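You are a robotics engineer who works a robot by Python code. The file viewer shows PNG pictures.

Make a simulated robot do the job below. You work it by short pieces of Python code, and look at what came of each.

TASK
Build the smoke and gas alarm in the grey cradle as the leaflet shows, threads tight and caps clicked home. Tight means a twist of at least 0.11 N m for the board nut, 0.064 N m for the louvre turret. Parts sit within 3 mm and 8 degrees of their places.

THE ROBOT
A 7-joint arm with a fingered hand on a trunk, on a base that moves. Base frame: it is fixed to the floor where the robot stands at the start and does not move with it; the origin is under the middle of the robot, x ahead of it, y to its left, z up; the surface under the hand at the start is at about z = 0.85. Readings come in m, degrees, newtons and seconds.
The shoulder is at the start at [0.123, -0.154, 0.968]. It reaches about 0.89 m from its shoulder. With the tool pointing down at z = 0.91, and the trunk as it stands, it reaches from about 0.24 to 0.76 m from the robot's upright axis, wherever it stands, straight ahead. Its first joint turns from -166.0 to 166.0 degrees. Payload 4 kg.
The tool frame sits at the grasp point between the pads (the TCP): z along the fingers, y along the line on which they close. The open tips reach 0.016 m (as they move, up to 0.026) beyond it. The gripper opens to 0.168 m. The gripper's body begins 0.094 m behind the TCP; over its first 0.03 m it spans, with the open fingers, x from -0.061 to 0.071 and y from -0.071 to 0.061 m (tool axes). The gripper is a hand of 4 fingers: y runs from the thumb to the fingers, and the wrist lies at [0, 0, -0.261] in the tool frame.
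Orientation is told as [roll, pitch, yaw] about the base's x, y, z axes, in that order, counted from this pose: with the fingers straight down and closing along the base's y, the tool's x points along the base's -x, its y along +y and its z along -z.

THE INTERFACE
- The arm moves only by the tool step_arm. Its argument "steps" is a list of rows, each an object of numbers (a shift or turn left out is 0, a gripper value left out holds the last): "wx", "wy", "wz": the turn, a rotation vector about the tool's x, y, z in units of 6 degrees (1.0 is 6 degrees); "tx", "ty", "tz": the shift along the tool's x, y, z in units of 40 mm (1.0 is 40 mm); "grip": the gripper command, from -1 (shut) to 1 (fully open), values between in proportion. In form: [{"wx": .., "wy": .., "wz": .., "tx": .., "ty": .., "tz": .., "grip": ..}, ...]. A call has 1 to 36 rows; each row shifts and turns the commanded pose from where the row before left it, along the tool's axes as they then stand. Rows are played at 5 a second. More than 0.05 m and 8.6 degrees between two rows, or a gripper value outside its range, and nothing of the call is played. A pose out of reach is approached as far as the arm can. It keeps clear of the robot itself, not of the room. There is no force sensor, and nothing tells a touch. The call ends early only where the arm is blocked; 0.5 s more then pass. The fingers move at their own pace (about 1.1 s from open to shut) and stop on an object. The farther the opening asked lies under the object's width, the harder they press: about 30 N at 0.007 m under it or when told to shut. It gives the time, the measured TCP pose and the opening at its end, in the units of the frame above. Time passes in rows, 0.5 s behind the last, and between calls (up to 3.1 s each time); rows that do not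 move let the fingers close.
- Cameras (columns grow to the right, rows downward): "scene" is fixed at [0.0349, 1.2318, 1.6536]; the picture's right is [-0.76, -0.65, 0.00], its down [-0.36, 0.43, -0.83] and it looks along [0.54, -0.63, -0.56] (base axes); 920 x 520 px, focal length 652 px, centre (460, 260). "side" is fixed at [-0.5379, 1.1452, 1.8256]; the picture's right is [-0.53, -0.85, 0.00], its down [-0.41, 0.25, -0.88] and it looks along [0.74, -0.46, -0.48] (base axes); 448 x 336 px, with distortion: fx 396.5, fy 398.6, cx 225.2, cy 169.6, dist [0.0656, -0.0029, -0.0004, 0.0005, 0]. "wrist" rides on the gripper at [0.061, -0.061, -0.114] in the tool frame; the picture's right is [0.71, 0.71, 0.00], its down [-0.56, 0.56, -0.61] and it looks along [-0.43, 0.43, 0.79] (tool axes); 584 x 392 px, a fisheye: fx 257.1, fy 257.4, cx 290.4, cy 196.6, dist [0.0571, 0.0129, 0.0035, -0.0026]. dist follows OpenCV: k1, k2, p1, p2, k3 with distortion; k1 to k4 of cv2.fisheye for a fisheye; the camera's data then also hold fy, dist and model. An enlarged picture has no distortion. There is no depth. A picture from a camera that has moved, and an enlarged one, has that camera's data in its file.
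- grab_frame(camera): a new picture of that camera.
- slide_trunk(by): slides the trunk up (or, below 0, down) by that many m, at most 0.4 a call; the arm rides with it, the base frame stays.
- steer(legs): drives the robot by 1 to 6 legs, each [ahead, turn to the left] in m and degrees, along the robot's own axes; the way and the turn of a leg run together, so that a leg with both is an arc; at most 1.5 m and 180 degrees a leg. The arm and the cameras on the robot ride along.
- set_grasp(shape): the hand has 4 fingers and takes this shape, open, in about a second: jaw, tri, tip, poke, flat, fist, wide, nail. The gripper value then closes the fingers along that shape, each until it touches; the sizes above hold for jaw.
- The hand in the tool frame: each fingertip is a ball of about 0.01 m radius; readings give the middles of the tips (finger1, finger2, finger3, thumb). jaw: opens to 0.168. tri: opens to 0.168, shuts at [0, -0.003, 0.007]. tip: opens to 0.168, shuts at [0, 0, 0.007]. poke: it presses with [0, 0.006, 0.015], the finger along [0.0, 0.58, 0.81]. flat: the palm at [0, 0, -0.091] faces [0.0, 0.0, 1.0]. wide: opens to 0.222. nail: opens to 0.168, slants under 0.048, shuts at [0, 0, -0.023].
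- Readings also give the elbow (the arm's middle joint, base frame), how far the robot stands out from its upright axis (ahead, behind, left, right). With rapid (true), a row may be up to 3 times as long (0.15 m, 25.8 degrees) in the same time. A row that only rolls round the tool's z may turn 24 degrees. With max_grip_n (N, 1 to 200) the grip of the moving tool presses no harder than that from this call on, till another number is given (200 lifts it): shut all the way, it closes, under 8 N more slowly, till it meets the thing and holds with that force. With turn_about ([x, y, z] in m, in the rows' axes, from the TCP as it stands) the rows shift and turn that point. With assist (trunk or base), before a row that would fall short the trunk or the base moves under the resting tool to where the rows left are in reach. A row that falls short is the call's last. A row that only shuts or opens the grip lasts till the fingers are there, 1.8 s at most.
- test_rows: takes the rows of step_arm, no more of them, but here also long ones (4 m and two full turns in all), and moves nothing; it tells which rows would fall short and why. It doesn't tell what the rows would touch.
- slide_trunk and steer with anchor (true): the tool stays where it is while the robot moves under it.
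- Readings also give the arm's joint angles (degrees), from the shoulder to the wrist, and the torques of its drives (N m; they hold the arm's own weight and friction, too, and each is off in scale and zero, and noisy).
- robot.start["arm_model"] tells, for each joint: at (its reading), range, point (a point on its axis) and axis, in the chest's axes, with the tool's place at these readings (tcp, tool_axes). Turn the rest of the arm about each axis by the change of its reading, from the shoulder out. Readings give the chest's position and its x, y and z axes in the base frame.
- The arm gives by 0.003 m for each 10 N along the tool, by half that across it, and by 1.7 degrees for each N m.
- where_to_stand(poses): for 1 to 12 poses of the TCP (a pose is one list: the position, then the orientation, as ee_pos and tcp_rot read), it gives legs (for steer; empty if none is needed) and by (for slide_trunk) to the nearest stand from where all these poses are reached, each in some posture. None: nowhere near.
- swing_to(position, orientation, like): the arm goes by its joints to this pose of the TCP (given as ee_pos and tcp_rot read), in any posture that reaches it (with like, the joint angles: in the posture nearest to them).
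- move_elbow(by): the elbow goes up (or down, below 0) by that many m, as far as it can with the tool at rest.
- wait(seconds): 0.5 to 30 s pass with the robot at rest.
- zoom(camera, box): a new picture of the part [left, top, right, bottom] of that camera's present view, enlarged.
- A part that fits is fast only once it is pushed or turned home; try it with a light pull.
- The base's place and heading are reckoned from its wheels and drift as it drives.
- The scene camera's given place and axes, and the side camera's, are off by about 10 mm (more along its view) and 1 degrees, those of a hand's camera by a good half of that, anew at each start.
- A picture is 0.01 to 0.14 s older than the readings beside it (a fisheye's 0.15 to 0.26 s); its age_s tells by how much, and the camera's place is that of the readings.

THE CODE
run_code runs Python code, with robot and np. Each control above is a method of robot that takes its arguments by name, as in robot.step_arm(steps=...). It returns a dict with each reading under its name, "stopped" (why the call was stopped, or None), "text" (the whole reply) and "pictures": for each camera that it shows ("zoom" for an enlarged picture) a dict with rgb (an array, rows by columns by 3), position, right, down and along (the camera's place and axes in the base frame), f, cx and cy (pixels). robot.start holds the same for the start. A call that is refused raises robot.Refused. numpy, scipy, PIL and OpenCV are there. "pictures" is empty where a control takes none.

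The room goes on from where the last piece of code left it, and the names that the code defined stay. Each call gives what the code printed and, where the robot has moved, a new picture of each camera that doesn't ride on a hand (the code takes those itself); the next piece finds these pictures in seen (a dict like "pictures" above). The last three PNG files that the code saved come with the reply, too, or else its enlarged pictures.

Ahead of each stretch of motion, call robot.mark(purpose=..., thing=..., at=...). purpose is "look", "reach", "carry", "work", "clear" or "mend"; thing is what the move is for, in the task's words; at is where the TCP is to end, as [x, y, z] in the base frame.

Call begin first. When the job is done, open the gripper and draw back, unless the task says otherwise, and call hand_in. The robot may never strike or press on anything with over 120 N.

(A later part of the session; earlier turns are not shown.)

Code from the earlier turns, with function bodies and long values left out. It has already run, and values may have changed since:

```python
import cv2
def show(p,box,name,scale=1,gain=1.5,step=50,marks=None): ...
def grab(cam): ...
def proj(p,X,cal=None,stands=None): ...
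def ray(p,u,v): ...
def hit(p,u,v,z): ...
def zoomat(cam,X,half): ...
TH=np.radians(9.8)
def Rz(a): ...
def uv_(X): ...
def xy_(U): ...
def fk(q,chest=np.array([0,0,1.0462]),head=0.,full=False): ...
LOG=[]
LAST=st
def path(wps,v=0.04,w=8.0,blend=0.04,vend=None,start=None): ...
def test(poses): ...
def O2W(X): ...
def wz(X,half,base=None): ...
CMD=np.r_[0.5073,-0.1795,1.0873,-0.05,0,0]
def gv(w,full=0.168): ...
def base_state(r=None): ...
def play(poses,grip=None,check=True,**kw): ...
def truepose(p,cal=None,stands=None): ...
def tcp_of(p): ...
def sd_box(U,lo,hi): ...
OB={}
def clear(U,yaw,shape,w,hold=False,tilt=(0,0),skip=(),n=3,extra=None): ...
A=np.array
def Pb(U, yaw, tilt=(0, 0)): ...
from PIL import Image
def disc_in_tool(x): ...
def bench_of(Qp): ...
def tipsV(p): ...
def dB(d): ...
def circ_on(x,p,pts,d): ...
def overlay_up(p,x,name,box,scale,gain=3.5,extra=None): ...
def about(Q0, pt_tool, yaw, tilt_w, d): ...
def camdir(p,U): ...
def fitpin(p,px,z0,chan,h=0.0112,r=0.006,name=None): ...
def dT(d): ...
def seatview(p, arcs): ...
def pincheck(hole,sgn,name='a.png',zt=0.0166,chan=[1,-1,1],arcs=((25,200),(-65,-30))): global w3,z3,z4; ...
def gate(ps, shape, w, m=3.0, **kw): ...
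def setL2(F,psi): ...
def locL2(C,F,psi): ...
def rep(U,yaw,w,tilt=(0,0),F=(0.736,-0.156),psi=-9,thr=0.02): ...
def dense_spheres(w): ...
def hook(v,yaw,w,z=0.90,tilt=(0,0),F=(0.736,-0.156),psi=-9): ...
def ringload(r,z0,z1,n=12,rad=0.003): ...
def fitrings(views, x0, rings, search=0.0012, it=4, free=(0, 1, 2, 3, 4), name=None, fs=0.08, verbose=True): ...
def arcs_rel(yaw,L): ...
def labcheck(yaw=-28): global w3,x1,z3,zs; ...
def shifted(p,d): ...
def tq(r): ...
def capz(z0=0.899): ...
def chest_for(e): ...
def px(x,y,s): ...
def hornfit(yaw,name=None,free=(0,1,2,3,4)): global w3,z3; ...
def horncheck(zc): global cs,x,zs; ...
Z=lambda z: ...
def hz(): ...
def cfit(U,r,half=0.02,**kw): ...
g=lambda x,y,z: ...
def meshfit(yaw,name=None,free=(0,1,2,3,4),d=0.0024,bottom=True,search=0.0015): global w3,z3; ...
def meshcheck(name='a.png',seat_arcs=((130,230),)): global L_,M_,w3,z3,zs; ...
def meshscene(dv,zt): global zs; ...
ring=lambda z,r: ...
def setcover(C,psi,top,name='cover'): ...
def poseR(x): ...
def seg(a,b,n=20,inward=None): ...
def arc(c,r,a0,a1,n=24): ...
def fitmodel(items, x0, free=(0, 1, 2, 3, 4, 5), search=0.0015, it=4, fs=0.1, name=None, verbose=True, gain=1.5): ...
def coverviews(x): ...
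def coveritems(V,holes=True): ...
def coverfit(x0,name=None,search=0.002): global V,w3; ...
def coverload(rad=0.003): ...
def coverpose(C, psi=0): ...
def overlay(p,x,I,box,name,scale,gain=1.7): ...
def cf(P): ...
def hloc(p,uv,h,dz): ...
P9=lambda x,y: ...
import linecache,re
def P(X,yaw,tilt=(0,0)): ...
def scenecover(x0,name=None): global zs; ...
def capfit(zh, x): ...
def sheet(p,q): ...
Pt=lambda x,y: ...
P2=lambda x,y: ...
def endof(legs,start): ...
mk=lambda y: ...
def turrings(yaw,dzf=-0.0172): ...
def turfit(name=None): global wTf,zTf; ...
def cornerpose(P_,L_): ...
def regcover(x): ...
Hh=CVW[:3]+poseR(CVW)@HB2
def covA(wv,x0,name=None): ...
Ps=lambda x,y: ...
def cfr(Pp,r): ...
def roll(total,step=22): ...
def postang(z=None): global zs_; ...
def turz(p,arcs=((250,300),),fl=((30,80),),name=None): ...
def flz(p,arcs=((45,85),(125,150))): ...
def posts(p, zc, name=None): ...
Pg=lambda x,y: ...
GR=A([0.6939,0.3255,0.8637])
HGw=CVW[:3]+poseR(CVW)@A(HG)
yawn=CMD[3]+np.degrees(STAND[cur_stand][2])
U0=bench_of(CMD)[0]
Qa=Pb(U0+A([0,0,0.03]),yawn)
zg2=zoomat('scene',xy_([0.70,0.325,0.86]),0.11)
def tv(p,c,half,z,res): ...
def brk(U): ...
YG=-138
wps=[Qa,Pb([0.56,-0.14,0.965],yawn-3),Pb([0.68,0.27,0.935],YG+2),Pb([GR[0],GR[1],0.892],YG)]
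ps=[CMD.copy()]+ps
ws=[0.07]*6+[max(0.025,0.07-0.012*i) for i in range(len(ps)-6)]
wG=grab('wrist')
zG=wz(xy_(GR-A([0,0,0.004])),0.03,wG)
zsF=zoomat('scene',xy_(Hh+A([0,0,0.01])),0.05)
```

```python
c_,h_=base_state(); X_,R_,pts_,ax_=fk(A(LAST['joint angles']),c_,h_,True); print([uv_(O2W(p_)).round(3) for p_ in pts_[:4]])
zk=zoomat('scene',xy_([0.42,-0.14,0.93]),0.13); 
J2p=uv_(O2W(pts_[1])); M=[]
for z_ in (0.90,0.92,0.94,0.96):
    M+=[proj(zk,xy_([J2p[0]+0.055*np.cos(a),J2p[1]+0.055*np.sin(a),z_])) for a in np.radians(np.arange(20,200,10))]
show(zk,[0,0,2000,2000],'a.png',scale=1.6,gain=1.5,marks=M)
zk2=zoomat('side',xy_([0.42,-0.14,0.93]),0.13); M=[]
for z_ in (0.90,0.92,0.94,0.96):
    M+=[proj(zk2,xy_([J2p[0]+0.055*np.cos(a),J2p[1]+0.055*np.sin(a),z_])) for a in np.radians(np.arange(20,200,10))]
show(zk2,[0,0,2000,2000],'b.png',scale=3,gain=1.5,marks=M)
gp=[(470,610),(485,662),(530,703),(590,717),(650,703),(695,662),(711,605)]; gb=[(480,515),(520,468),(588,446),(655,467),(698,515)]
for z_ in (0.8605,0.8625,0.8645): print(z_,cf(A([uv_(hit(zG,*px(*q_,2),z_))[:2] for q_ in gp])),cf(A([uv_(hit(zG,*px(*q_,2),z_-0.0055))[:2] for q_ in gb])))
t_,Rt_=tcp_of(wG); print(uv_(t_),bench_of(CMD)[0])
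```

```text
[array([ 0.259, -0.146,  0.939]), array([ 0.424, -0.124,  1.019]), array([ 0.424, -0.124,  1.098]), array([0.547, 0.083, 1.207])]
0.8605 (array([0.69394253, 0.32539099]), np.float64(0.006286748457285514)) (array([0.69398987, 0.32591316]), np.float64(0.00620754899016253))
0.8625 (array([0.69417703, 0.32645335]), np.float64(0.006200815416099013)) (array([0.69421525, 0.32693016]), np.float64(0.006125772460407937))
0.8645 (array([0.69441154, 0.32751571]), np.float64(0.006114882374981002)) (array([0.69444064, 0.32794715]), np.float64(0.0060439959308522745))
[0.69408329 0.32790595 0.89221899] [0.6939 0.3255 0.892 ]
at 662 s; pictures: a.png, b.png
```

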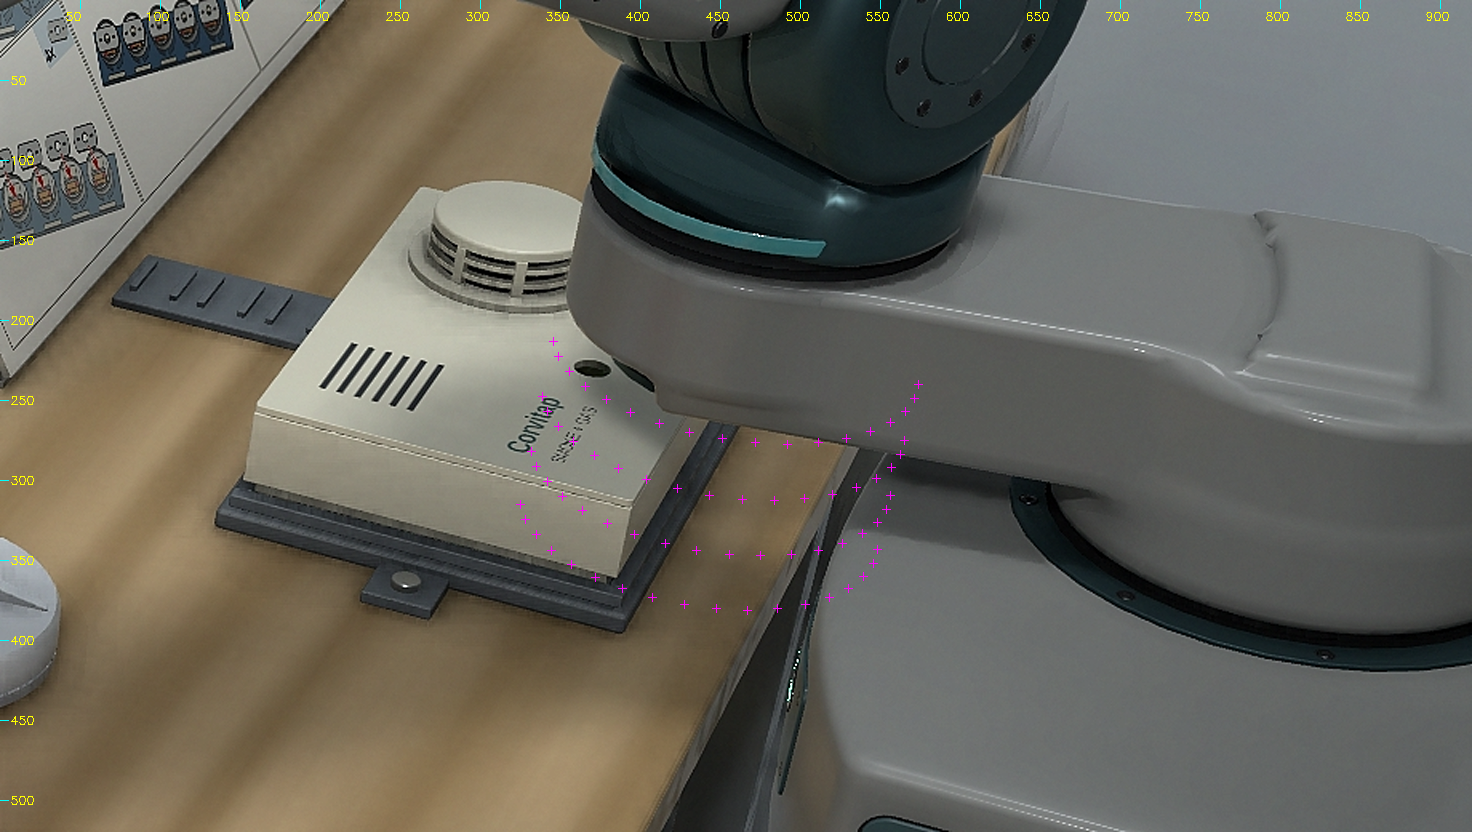

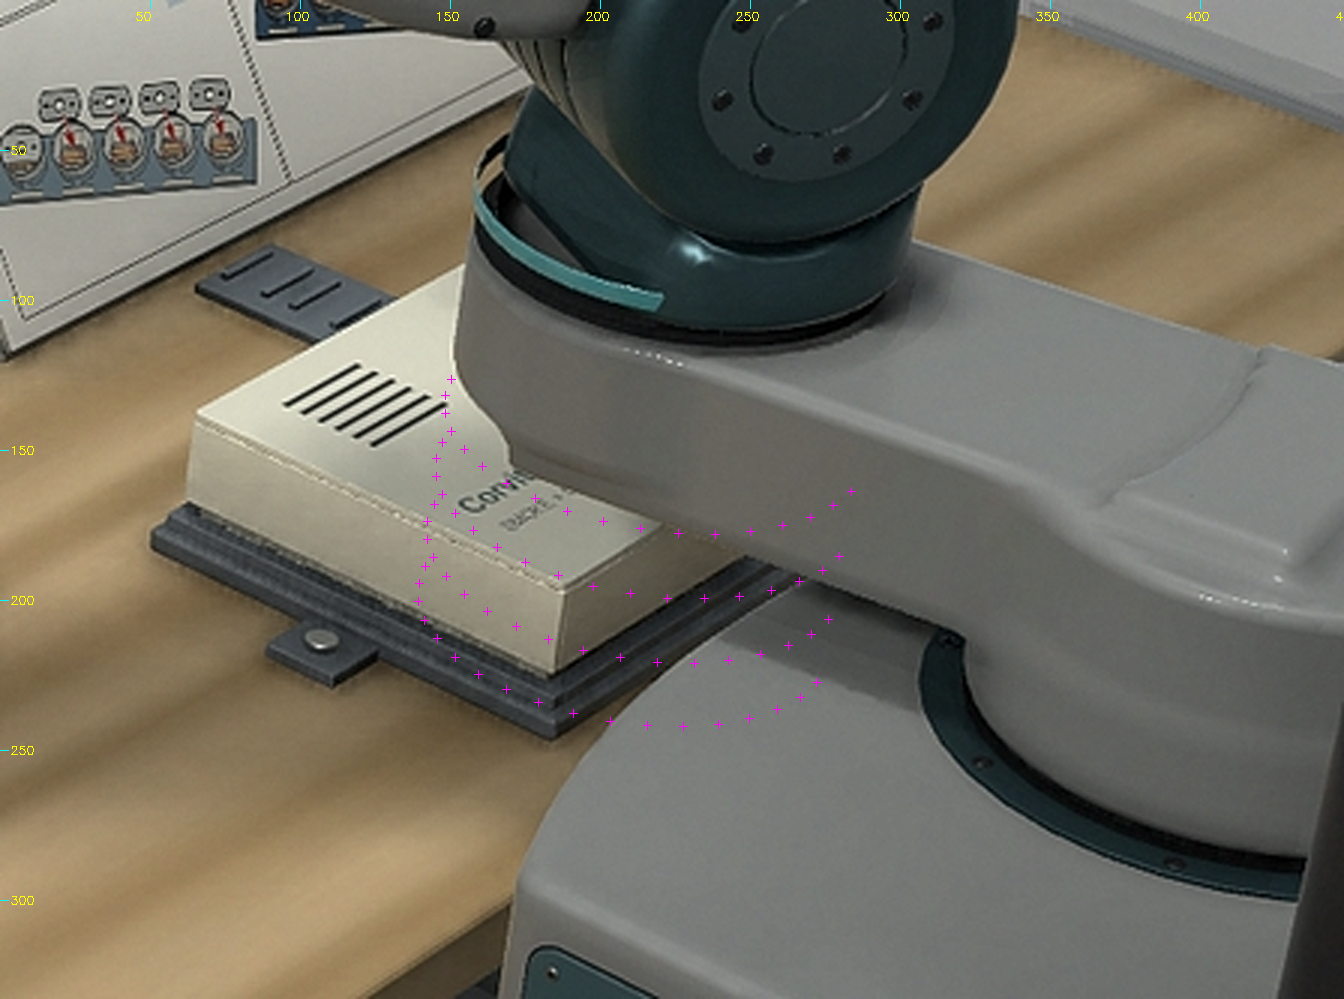

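```python
d_=A([0.6942,0.3266,0.8699])-uv_(t_); print(d_)
ps=path([CMD+dB([d_[0],d_[1],-0.010]),CMD+dB(d_)],v=0.009,blend=0.003); gate(ps,'jaw',0.025,m=2)
r=play(ps+[ps[-1]])
def smallfit(R,dzs,half=0.022,name=None,ztool=0.006,arcs=((120,240),),chan=None,near=None,search=0.0025):
    # silhouette of a round head in the wrist view, axis taken along the tool
    global wS,zS
    wS=grab('wrist'); t,Rt_=tcp_of(wS); c=t+Rt_@A([0,0,ztool]); zS=wz(c+Rt_@A([0,0,0.003]),half,wS); return t,Rt_
t_,Rt_=smallfit(0.0062,0); show(zS,[0,0,2000,2000],'a.png',scale=2,gain=1.5); print(uv_(t_))
zs_=zoomat('scene',xy_(GR),0.02); show(zs_,[300,140,620,380],'b.png',scale=4,gain=1.5)
zd_=zoomat('side',xy_(GR),0.02); show(zd_,[150,110,300,230],'c.png',scale=7,gain=1.5)
```

```text
[ 0.00011671 -0.00130595 -0.02231899]
clearance [(5.4, 'brk', 'f27', 19), (10.9, 'brkbase', 'f17', 19), (11.4, 'A4', 'th5', 19)]
t 662.9 stopped None ee [0.6467, 0.4017, 0.8703] [0.1, 0.1, -141.2] w 0.0258 
 q [-6.8, -52.2, 59.6, 51.2, 0.1, 69.1, 116.7] tau [0.84, -0.45, -18.29, -5.93, 0.04, -0.17, 0.0] chest [0.2101, -0.1223, 1.0984]
 meas-cmd mm [-1.7  0.3  0.6] deg [ 0.08 -0.02 -0.14]
[0.69337142 0.3258377  0.86938432]
at 663 s; pictures: scene, side, a.png, b.png, c.png
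```

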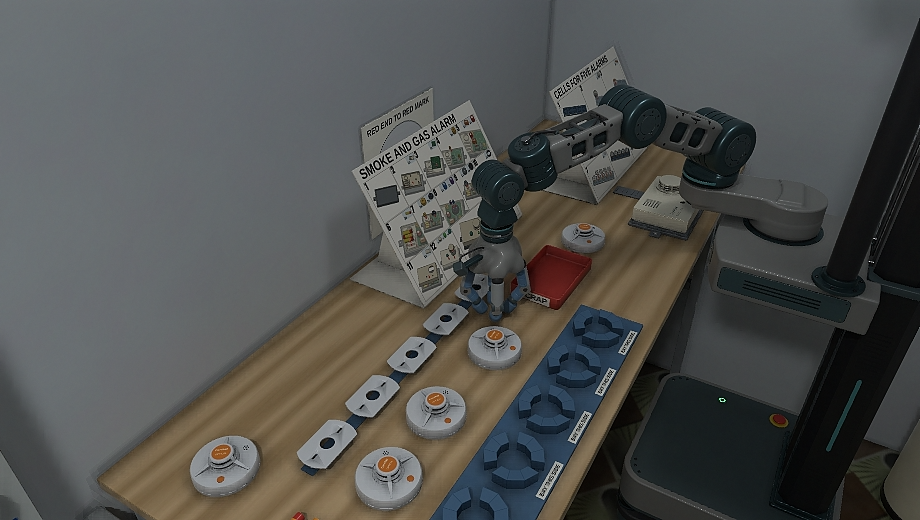

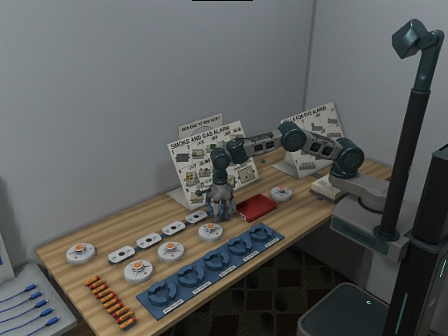

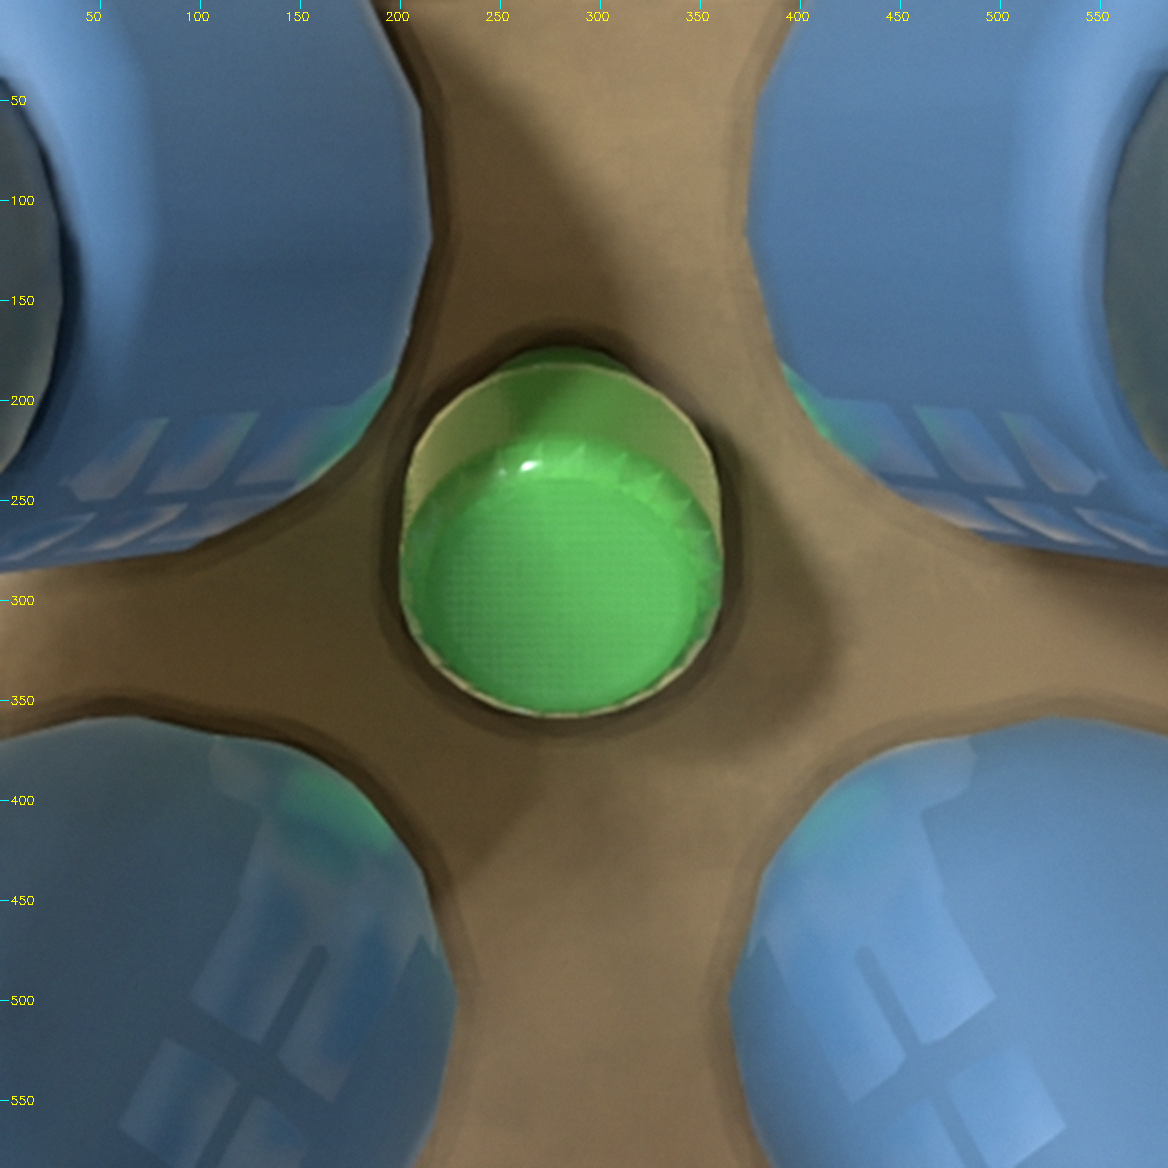

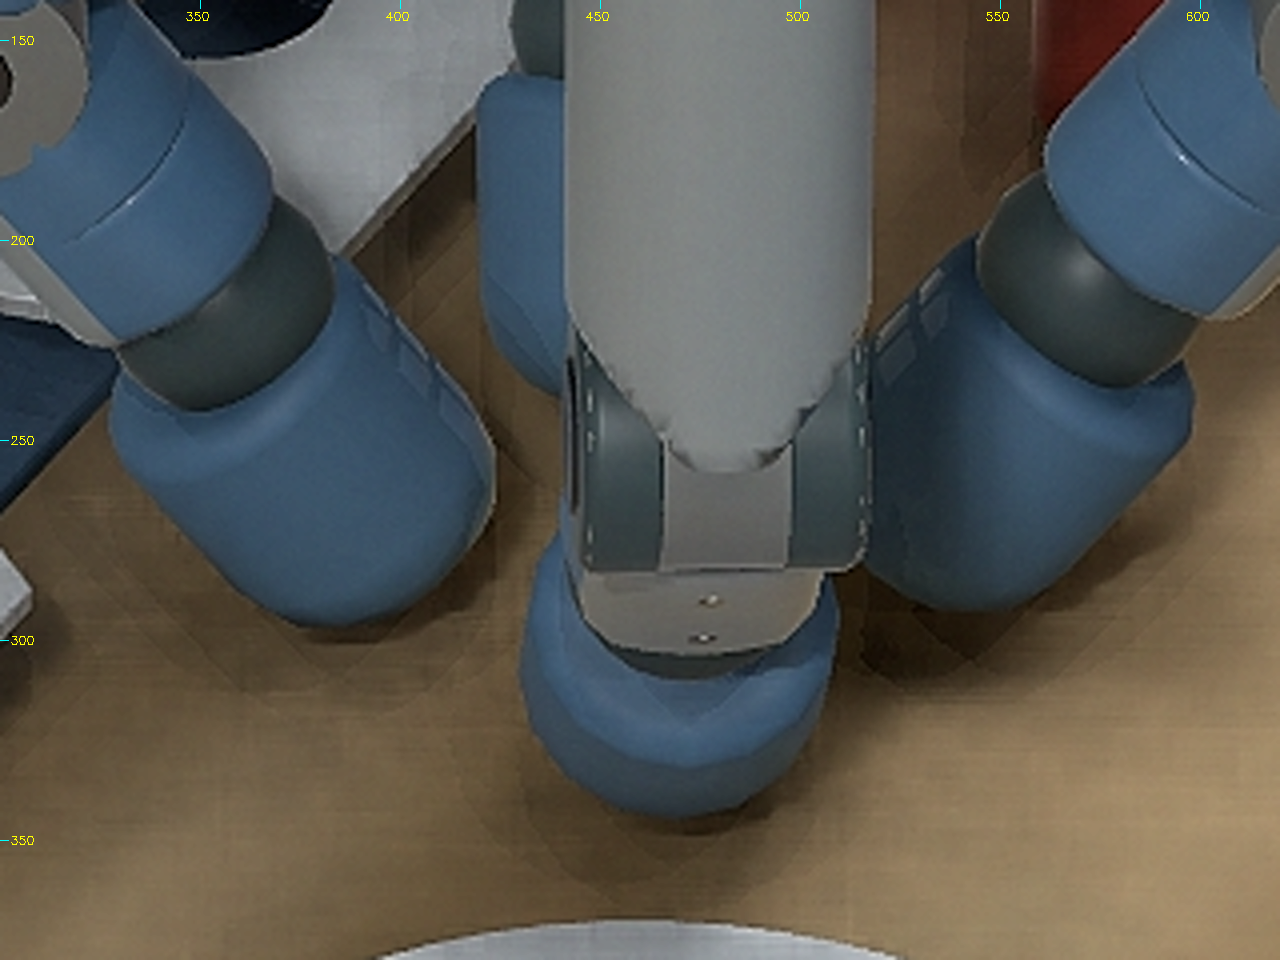

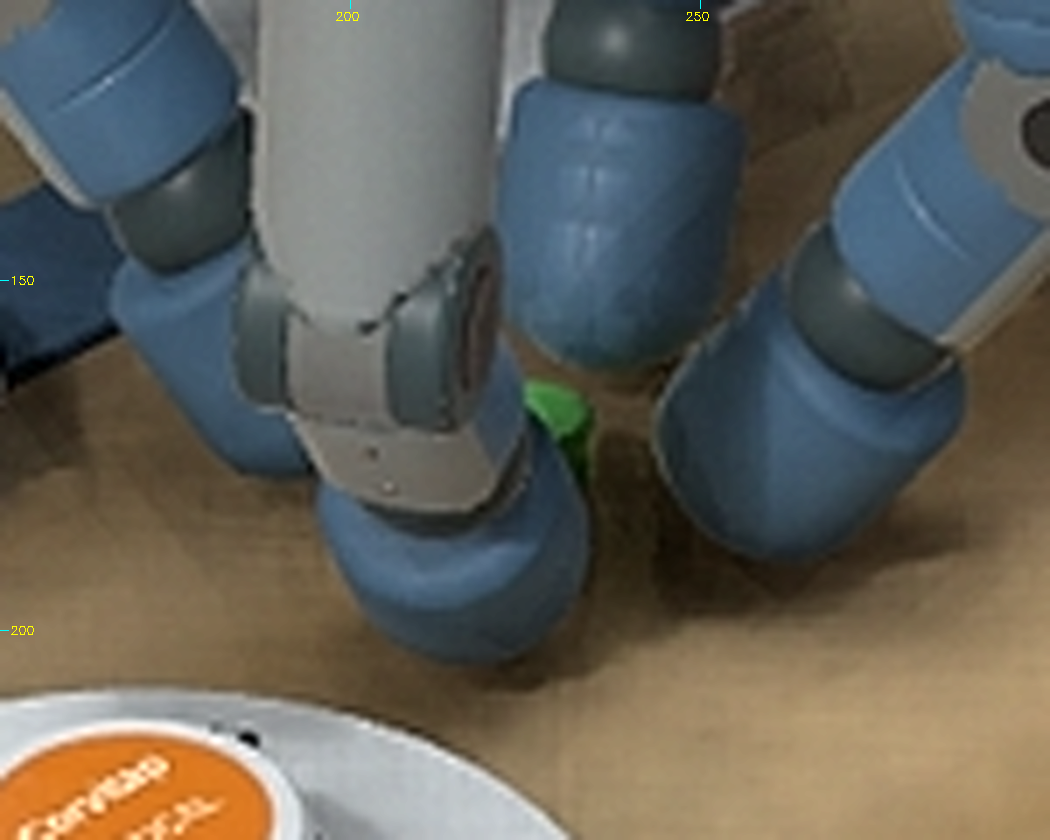

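```python
def toolhit(p,q,zt,t,Rt_):
    o,d=ray(p,*q); o=(o-t)@Rt_; d=d@Rt_; return o+d*(zt-o[2])/d[2]
gp=[(399,570),(410,625),(450,680),(505,709),(562,718),(620,708),(675,676),(712,625),(723,570)]; gb=[(412,460),(440,412),(500,374),(565,362),(630,372),(690,410),(715,460)]; gs_=[(515,357),(565,346),(615,358)]
for zt_ in (0.005,0.006,0.007,0.008):
    a=cf(A([toolhit(zS,px(*q_,2),zt_,t_,Rt_)[:2] for q_ in gp])); b=cf(A([toolhit(zS,px(*q_,2),zt_+0.0055,t_,Rt_)[:2] for q_ in gb]))
    print(zt_,(a[0]*1000).round(2),round(a[1]*1000,2),(b[0]*1000).round(2),round(b[1]*1000,2))
# fingertips' height over the table from the scene picture
Pq=lambda x,y:((x+.5)/4-.5+300,(y+.5)/4-.5+140)
tipsW=[t_+Rt_@A(f_) for f_ in LAST['fingertips']]
M=[]
for tw in tipsW:
    o_,Rc=truepose(zs_); dd=tw-o_; e1=np.cross(dd,[0,0,1]); e1/=np.linalg.norm(e1); e2=np.cross(dd,e1); e2/=np.linalg.norm(e2)
    M+=[proj(zs_,tw+0.0095*(np.cos(a)*e1+np.sin(a)*e2)) for a in np.radians(np.arange(0,360,15))]
show(zs_,[300,140,620,380],'b.png',scale=4,gain=1.5,marks=M)
```

```text
0.005 [ 1.39 -2.93] 5.92 [ 1.62 -2.96] 5.99
0.006 [ 0.94 -2.49] 5.97 [ 1.19 -2.55] 6.04
0.007 [ 0.49 -2.06] 6.02 [ 0.76 -2.13] 6.09
0.008 [ 0.05 -1.63] 6.07 [ 0.34 -1.72] 6.14
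at 663 s; pictures: b.png
```

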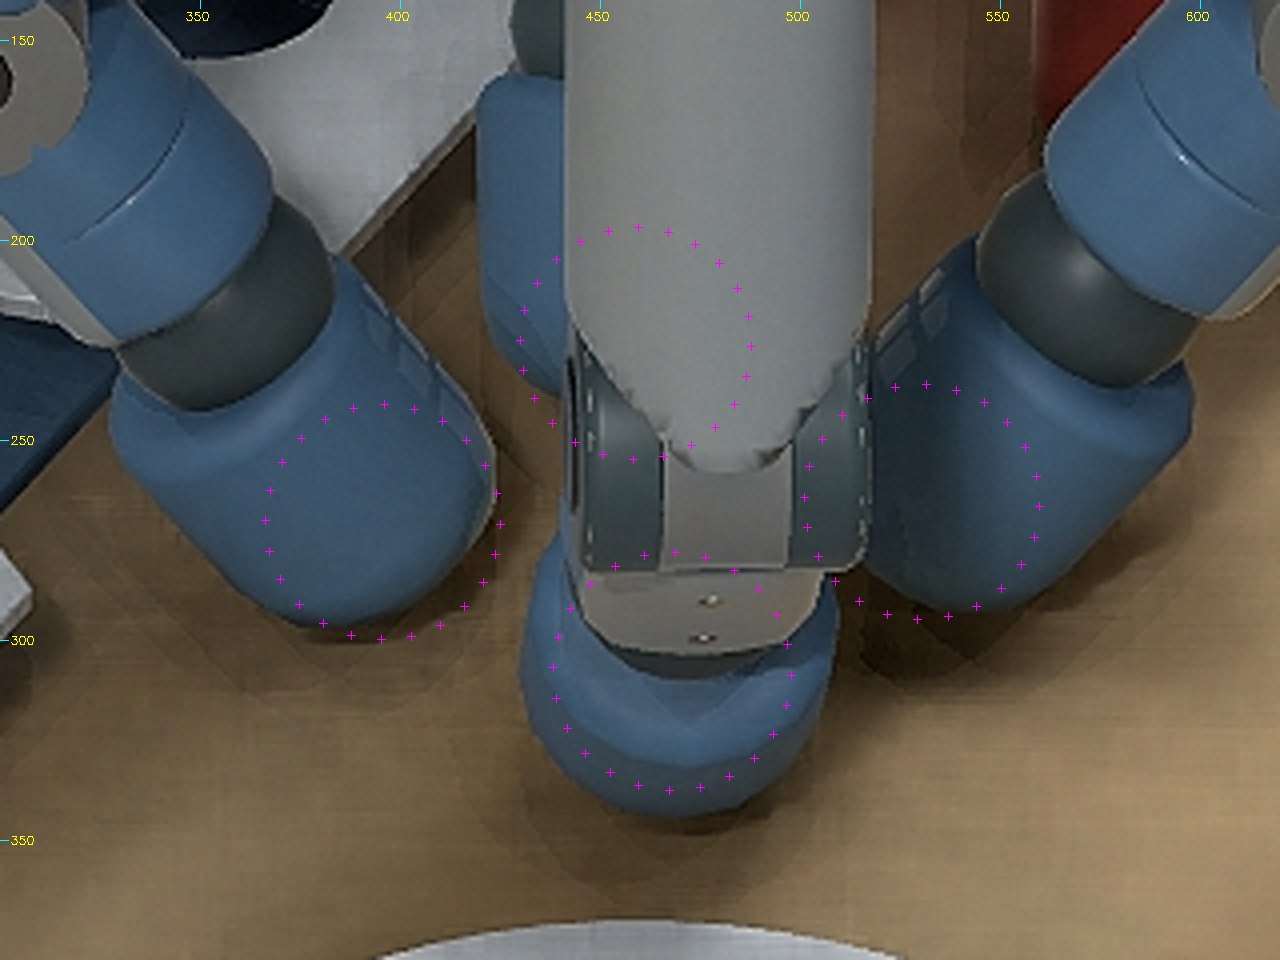

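```python
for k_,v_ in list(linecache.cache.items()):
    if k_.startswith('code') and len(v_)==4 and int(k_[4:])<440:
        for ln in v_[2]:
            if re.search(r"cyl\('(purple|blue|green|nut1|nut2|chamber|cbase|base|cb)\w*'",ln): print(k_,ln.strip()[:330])
for l_ in LOG:
    if l_['grip_width']<0.02 and l_['ee_pos'][2]<0.875: print(l_['time_s'],l_['shape'],l_['grip_width'],l_['ee_pos'][2],l_['fingertips'][1])
```

```text
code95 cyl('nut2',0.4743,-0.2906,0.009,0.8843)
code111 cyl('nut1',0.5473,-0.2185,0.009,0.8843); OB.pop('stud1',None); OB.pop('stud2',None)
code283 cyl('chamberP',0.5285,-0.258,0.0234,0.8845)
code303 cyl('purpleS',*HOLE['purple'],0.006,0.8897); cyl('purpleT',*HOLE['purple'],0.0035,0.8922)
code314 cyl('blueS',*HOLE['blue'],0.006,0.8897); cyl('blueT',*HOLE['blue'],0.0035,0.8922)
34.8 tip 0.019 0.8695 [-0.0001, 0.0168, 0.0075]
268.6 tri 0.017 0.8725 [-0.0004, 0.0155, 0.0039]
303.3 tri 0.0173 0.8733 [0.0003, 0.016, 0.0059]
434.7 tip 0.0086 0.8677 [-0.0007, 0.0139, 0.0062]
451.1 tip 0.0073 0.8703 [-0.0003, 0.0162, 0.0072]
at 663 s; pictures: none, as the robot has not moved
```

```python
dd=uv_(Rt_@A([0.0005,-0.00206,0])); dd[2]=-0.0012; print(dd)
r=play([CMD+dB(dd)]*2,quiet=True)
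t_,Rt_=smallfit(0.0062,0); zS0=zS
r=play([CMD.copy()],grip=gv(0.002),max_grip_n=3)
print(LAST['fingertips'])
t_,Rt_=smallfit(0.0062,0)
Image.fromarray(np.hstack([show(z_,[130,130,450,450],None,scale=2.6,gain=1.5) for z_ in (zS0,zS)])).save('a.png')
zd_=zoomat('side',xy_(GR),0.02); show(zd_,[150,110,300,230],'c.png',scale=7,gain=1.5)
```

```text
[-0.00067926  0.00200798 -0.0012    ]
t 664.8 stopped None ee [0.6478, 0.4041, 0.8684] [0.1, 0.1, -141.2] w 0.0084 
 q [-7.3, -51.7, 60.0, 50.8, 0.1, 69.2, 116.8] tau [0.2, 0.09, -18.2, -6.01, -0.03, -0.04, -0.01] chest [0.2101, -0.1223, 1.0984]
 meas-cmd mm [ 0.3  0.8 -0.1] deg [ 0.08 -0.02 -0.14]
[[0.0135, -0.0001, 0.0071], [0.0001, 0.014, 0.0074], [-0.0143, 0.0004, 0.0063], [0.0003, -0.0146, 0.0055]]
at 665 s; pictures: scene, side, a.png, c.png
```

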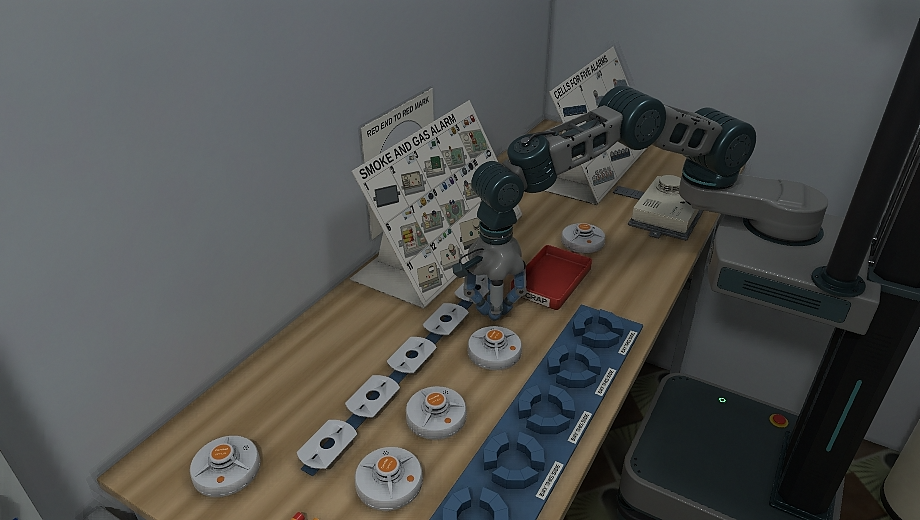

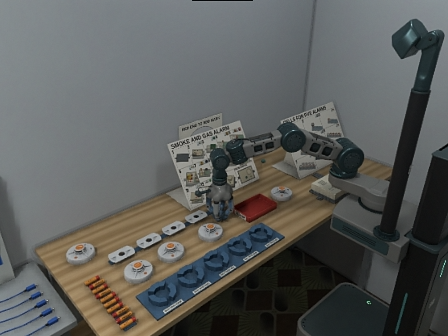

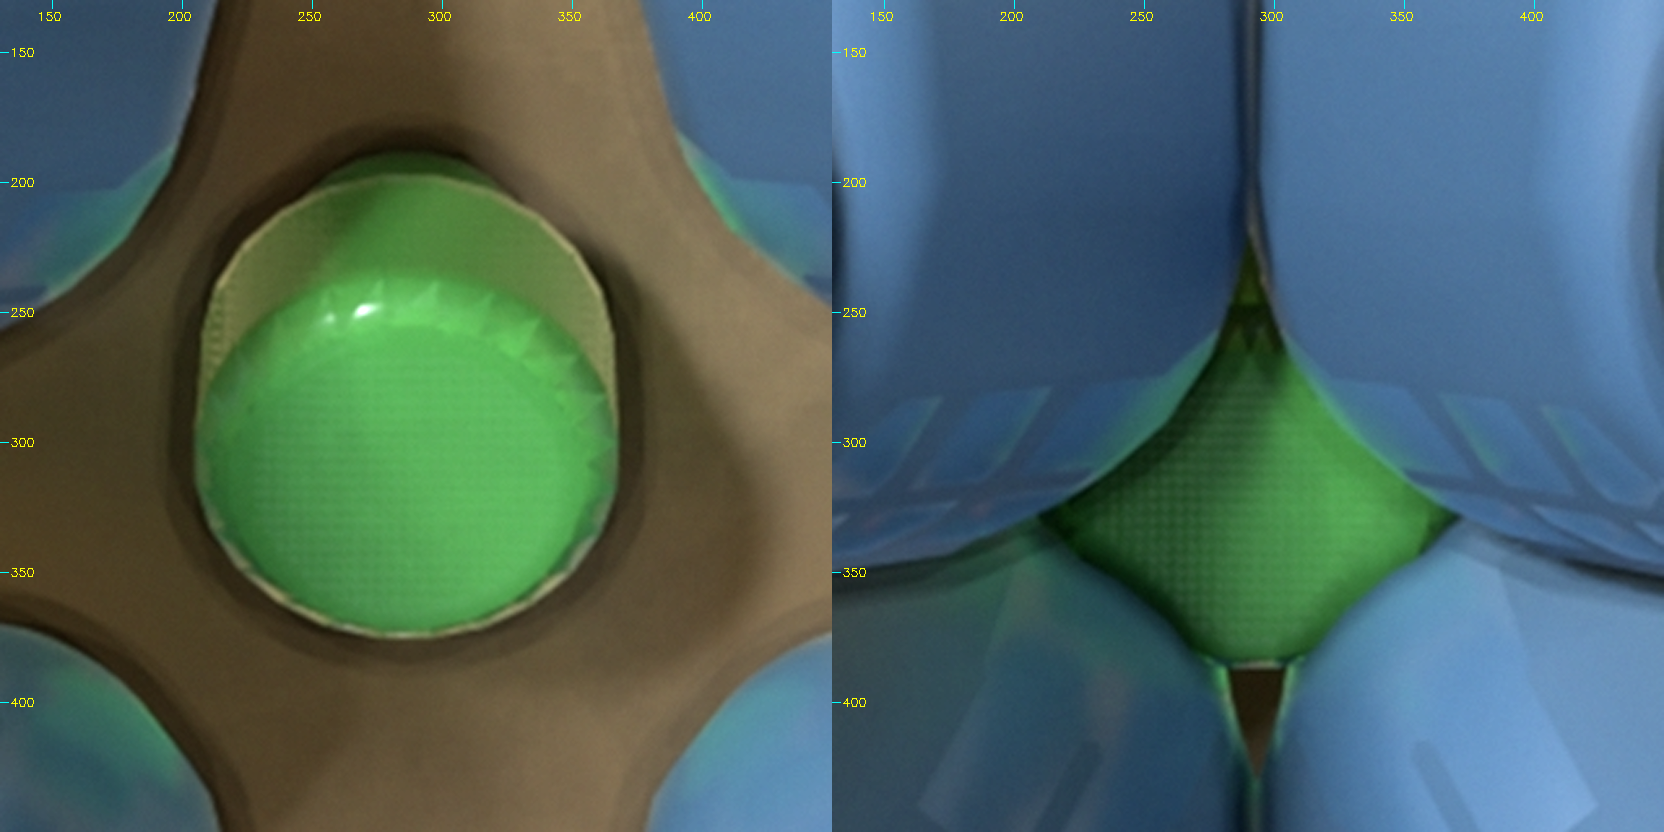

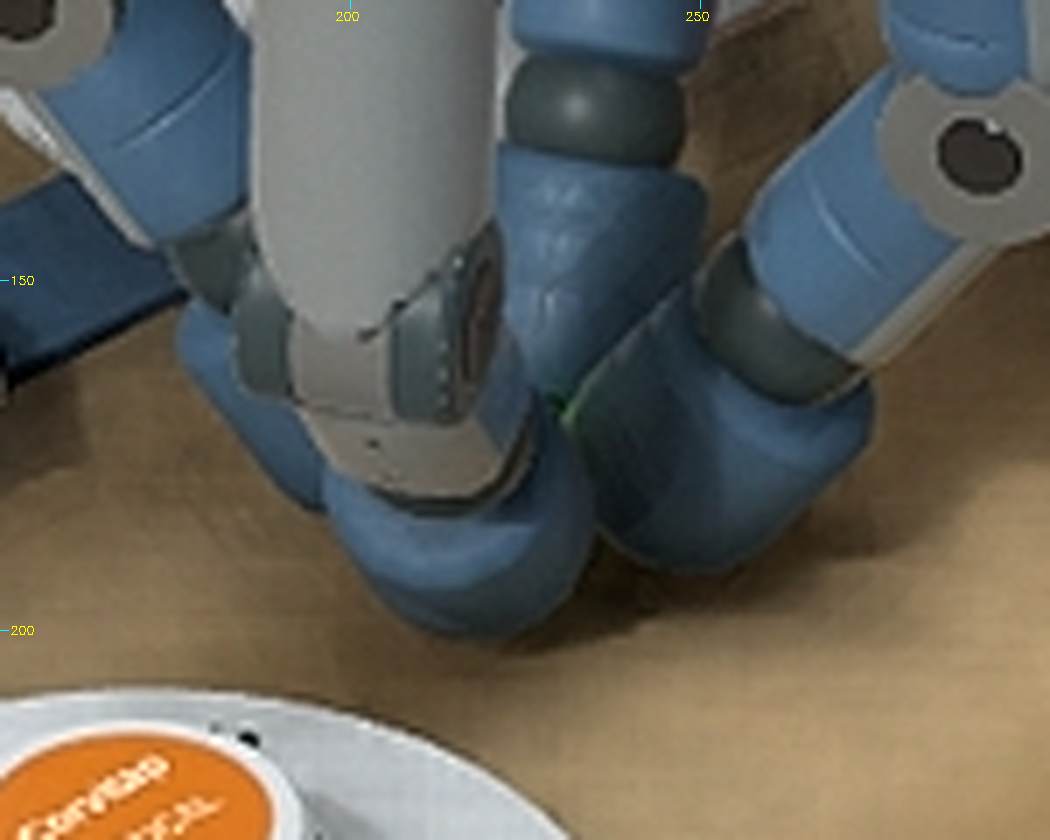

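```python
zS1=zS
robot.mark(purpose='carry',thing='green light pipe',at=[float(a) for a in xy_(HGw+A([0,0,0.018]))])
ps=[CMD+dB([0,0,d]) for d in (0.002,0.006,0.013,0.021,0.027,0.03,0.03)]
r=play(ps); print(LAST['fingertips'])
t_,Rt_=smallfit(0.0062,0); zS2=zS
Image.fromarray(np.hstack([show(z_,[180,190,400,450],None,scale=3.6,gain=1.8) for z_ in (zS1,zS)])).save('a.png')
zd_=zoomat('side',xy_(GR+A([0,0,0.02])),0.02); show(zd_,[150,90,300,230],'c.png',scale=7,gain=1.5)
zs_=zoomat('scene',xy_(GR+A([0,0,0.02])),0.02); show(zs_,[300,120,620,400],'b.png',scale=3.5,gain=1.5)
```

```text
t 666.4 stopped None ee [0.6477, 0.404, 0.8988] [0.1, 0.1, -141.2] w 0.0087 
 q [-8.2, -50.6, 57.0, 50.3, 0.2, 72.6, 116.5] tau [-0.27, 0.36, -18.28, -6.48, 0.01, 0.01, -0.01] chest [0.2102, -0.1223, 1.0984]
 meas-cmd mm [0.2 0.7 0.3] deg [ 0.08 -0.02 -0.14]
[[0.0135, -0.0001, 0.0071], [0.0001, 0.014, 0.0074], [-0.0143, 0.0004, 0.0063], [0.0003, -0.0146, 0.0055]]
at 666 s; pictures: scene, side, a.png, c.png, b.png
```

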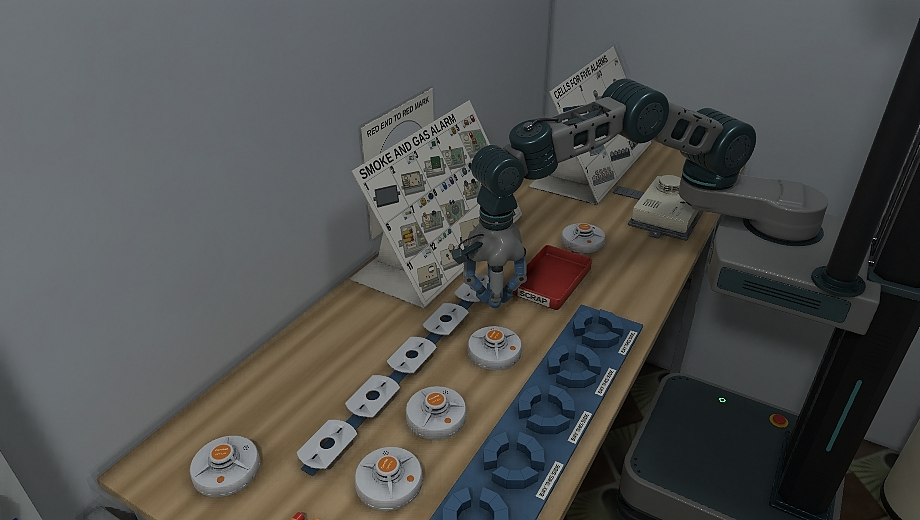

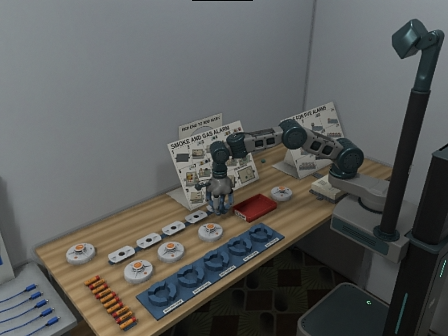

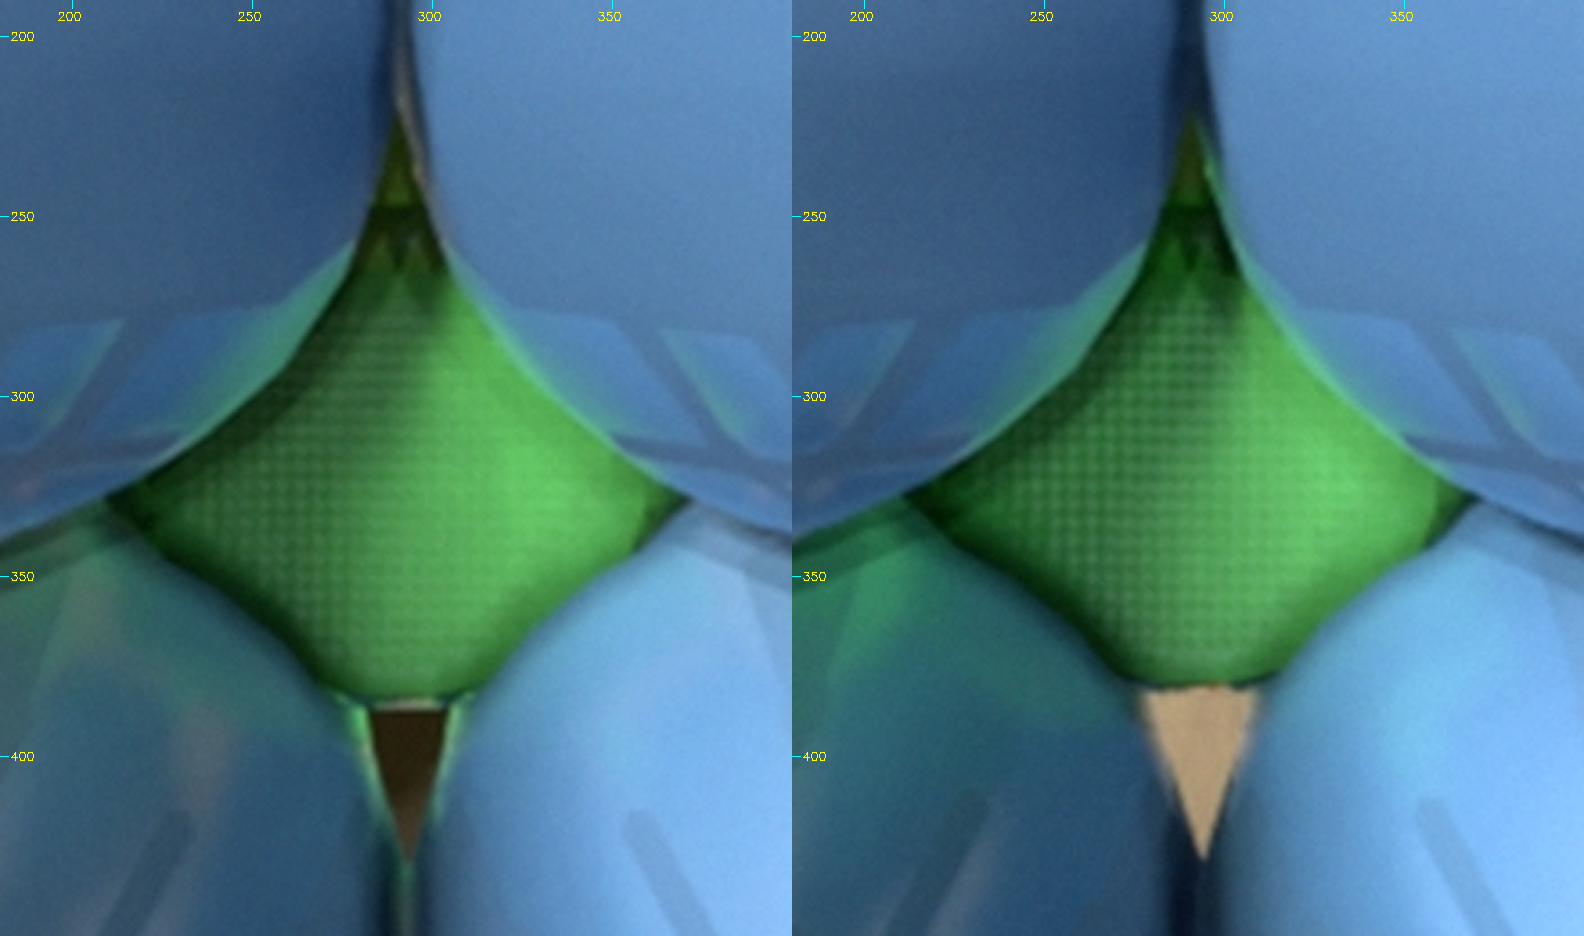

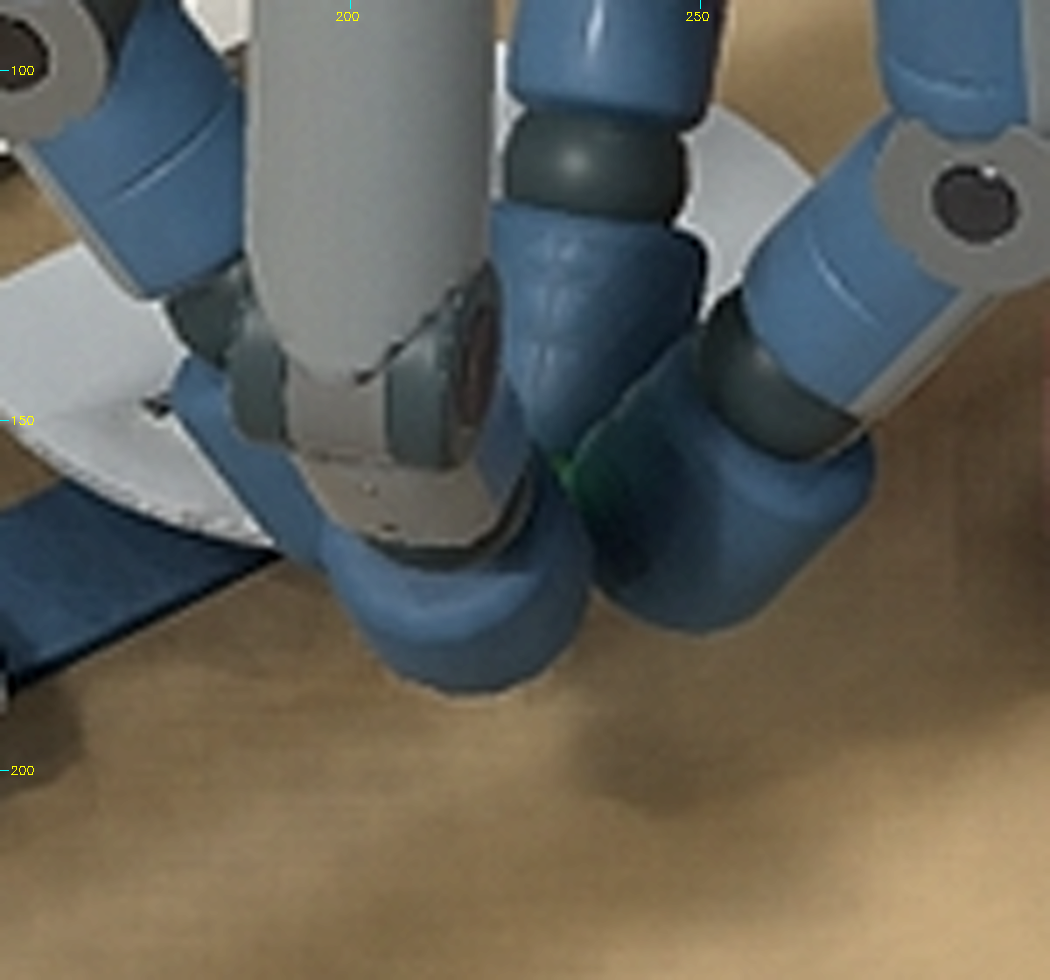

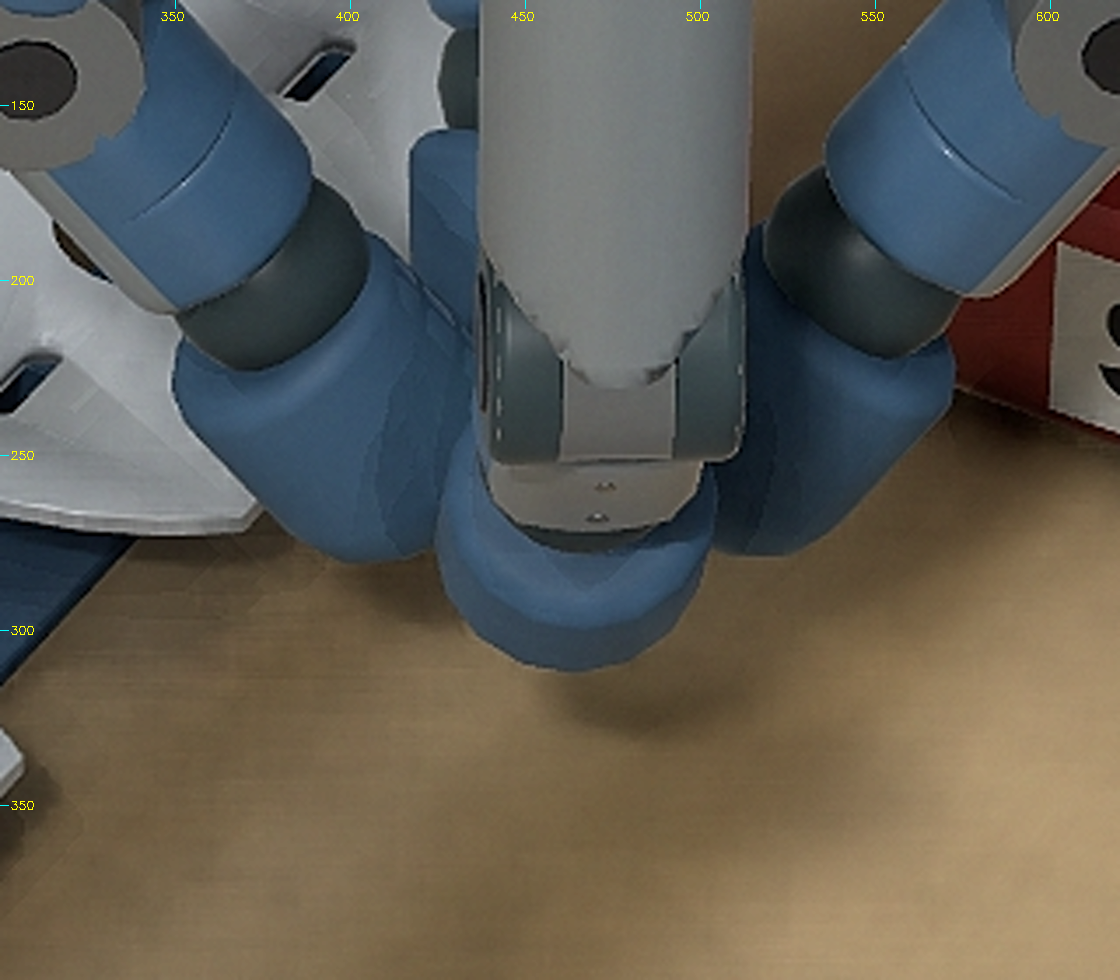

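```python
tS,RS=t_,Rt_
Pa=lambda x,y:((x+.5)/2.6-.5+130,(y+.5)/2.6-.5+130)
g0=[Pa(*q_) for q_ in ((194,450),(205,515),(250,590),(320,627),(405,639),(490,626),(560,588),(606,525),(619,450))]
t0,R0=tcp_of(zS0)
for zt_ in (0.005,0.006,0.007):
    a=cf(A([toolhit(zS0,q_,zt_,t0,R0)[:2] for q_ in g0])); print('before',zt_,(a[0]*1000).round(2),round(a[1]*1000,2), 'far',(toolhit(zS0,Pa(405,639),zt_,t0,R0)[:2]*1000).round(2),'near',(toolhit(zS0,Pa(405,276),zt_+0.0006,t0,R0)[:2]*1000).round(2))
    print('  now far',(toolhit(zS2,(292,386),zt_,tS,RS)[:2]*1000).round(2),'near',(toolhit(zS2,(291,247),zt_+0.0006,tS,RS)[:2]*1000).round(2),'flat L,R',(toolhit(zS2,(222,329),zt_-0.0008,tS,RS)[:2]*1000).round(2),(toolhit(zS2,(359,326),zt_-0.0008,tS,RS)[:2]*1000).round(2))
print(Pa(405,639),Pa(405,276))
YH=-120.2
wps=[Pb([0.685,0.29,0.93],YG+1),Pb([0.49,-0.20,0.955],YH),Pb([HGw[0]-0.001,HGw[1],0.935],YH)]
ps=path(wps,v=0.04,blend=0.04); print(len(ps)); gate(ps,'jaw',0.011,m=4); _=test(ps)
```

```text
before 0.005 [ 0.61 -1.55] 6.05 far [-3.65  2.61] near [ 4.75 -5.69]
  now far [-3.99  3.65] near [ 4.37 -4.75] flat L,R [-3.61 -4.02] [3.72 2.97]
before 0.006 [ 0.15 -1.11] 6.11 far [-4.14  3.09] near [ 4.33 -5.28]
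  now far [-4.48  4.14] near [ 3.95 -4.33] flat L,R [-4.1 -3.6] [3.29 3.46]
before 0.007 [-0.3  -0.67] 6.16 far [-4.63  3.57] near [ 3.91 -4.87]
  now far [-4.98  4.62] near [ 3.52 -3.92] flat L,R [-4.59 -3.17] [2.86 3.94]
(285.46153846153845, 375.46153846153845) (285.46153846153845, 235.84615384615384)
19
clearance [(4.2, 'turB', 'th8', 75), (18.9, 'turF', 'th9', 75), (20.3, 'cover', 'f39', 75)]
would fall short: row 4, 5, 6, 7, 8, 9, 10, 11, 12, 13, 14, 15, 16, 17, 18, 19 (row 4: the arm can't take that pose from this posture; short by 0.039 m and 1.0 degrees; no clear posture reaches the last pose from here; with assist the robot looks for a place from which the rows are in reach)
fingertips at the last pose, as now bent (base frame): [[1.185, 0.77, 0.929], [1.19, 0.751, 0.929], [1.17, 0.747, 0.929], [1.166, 0.767, 0.93]]
at 666 s; pictures: scene, side
```

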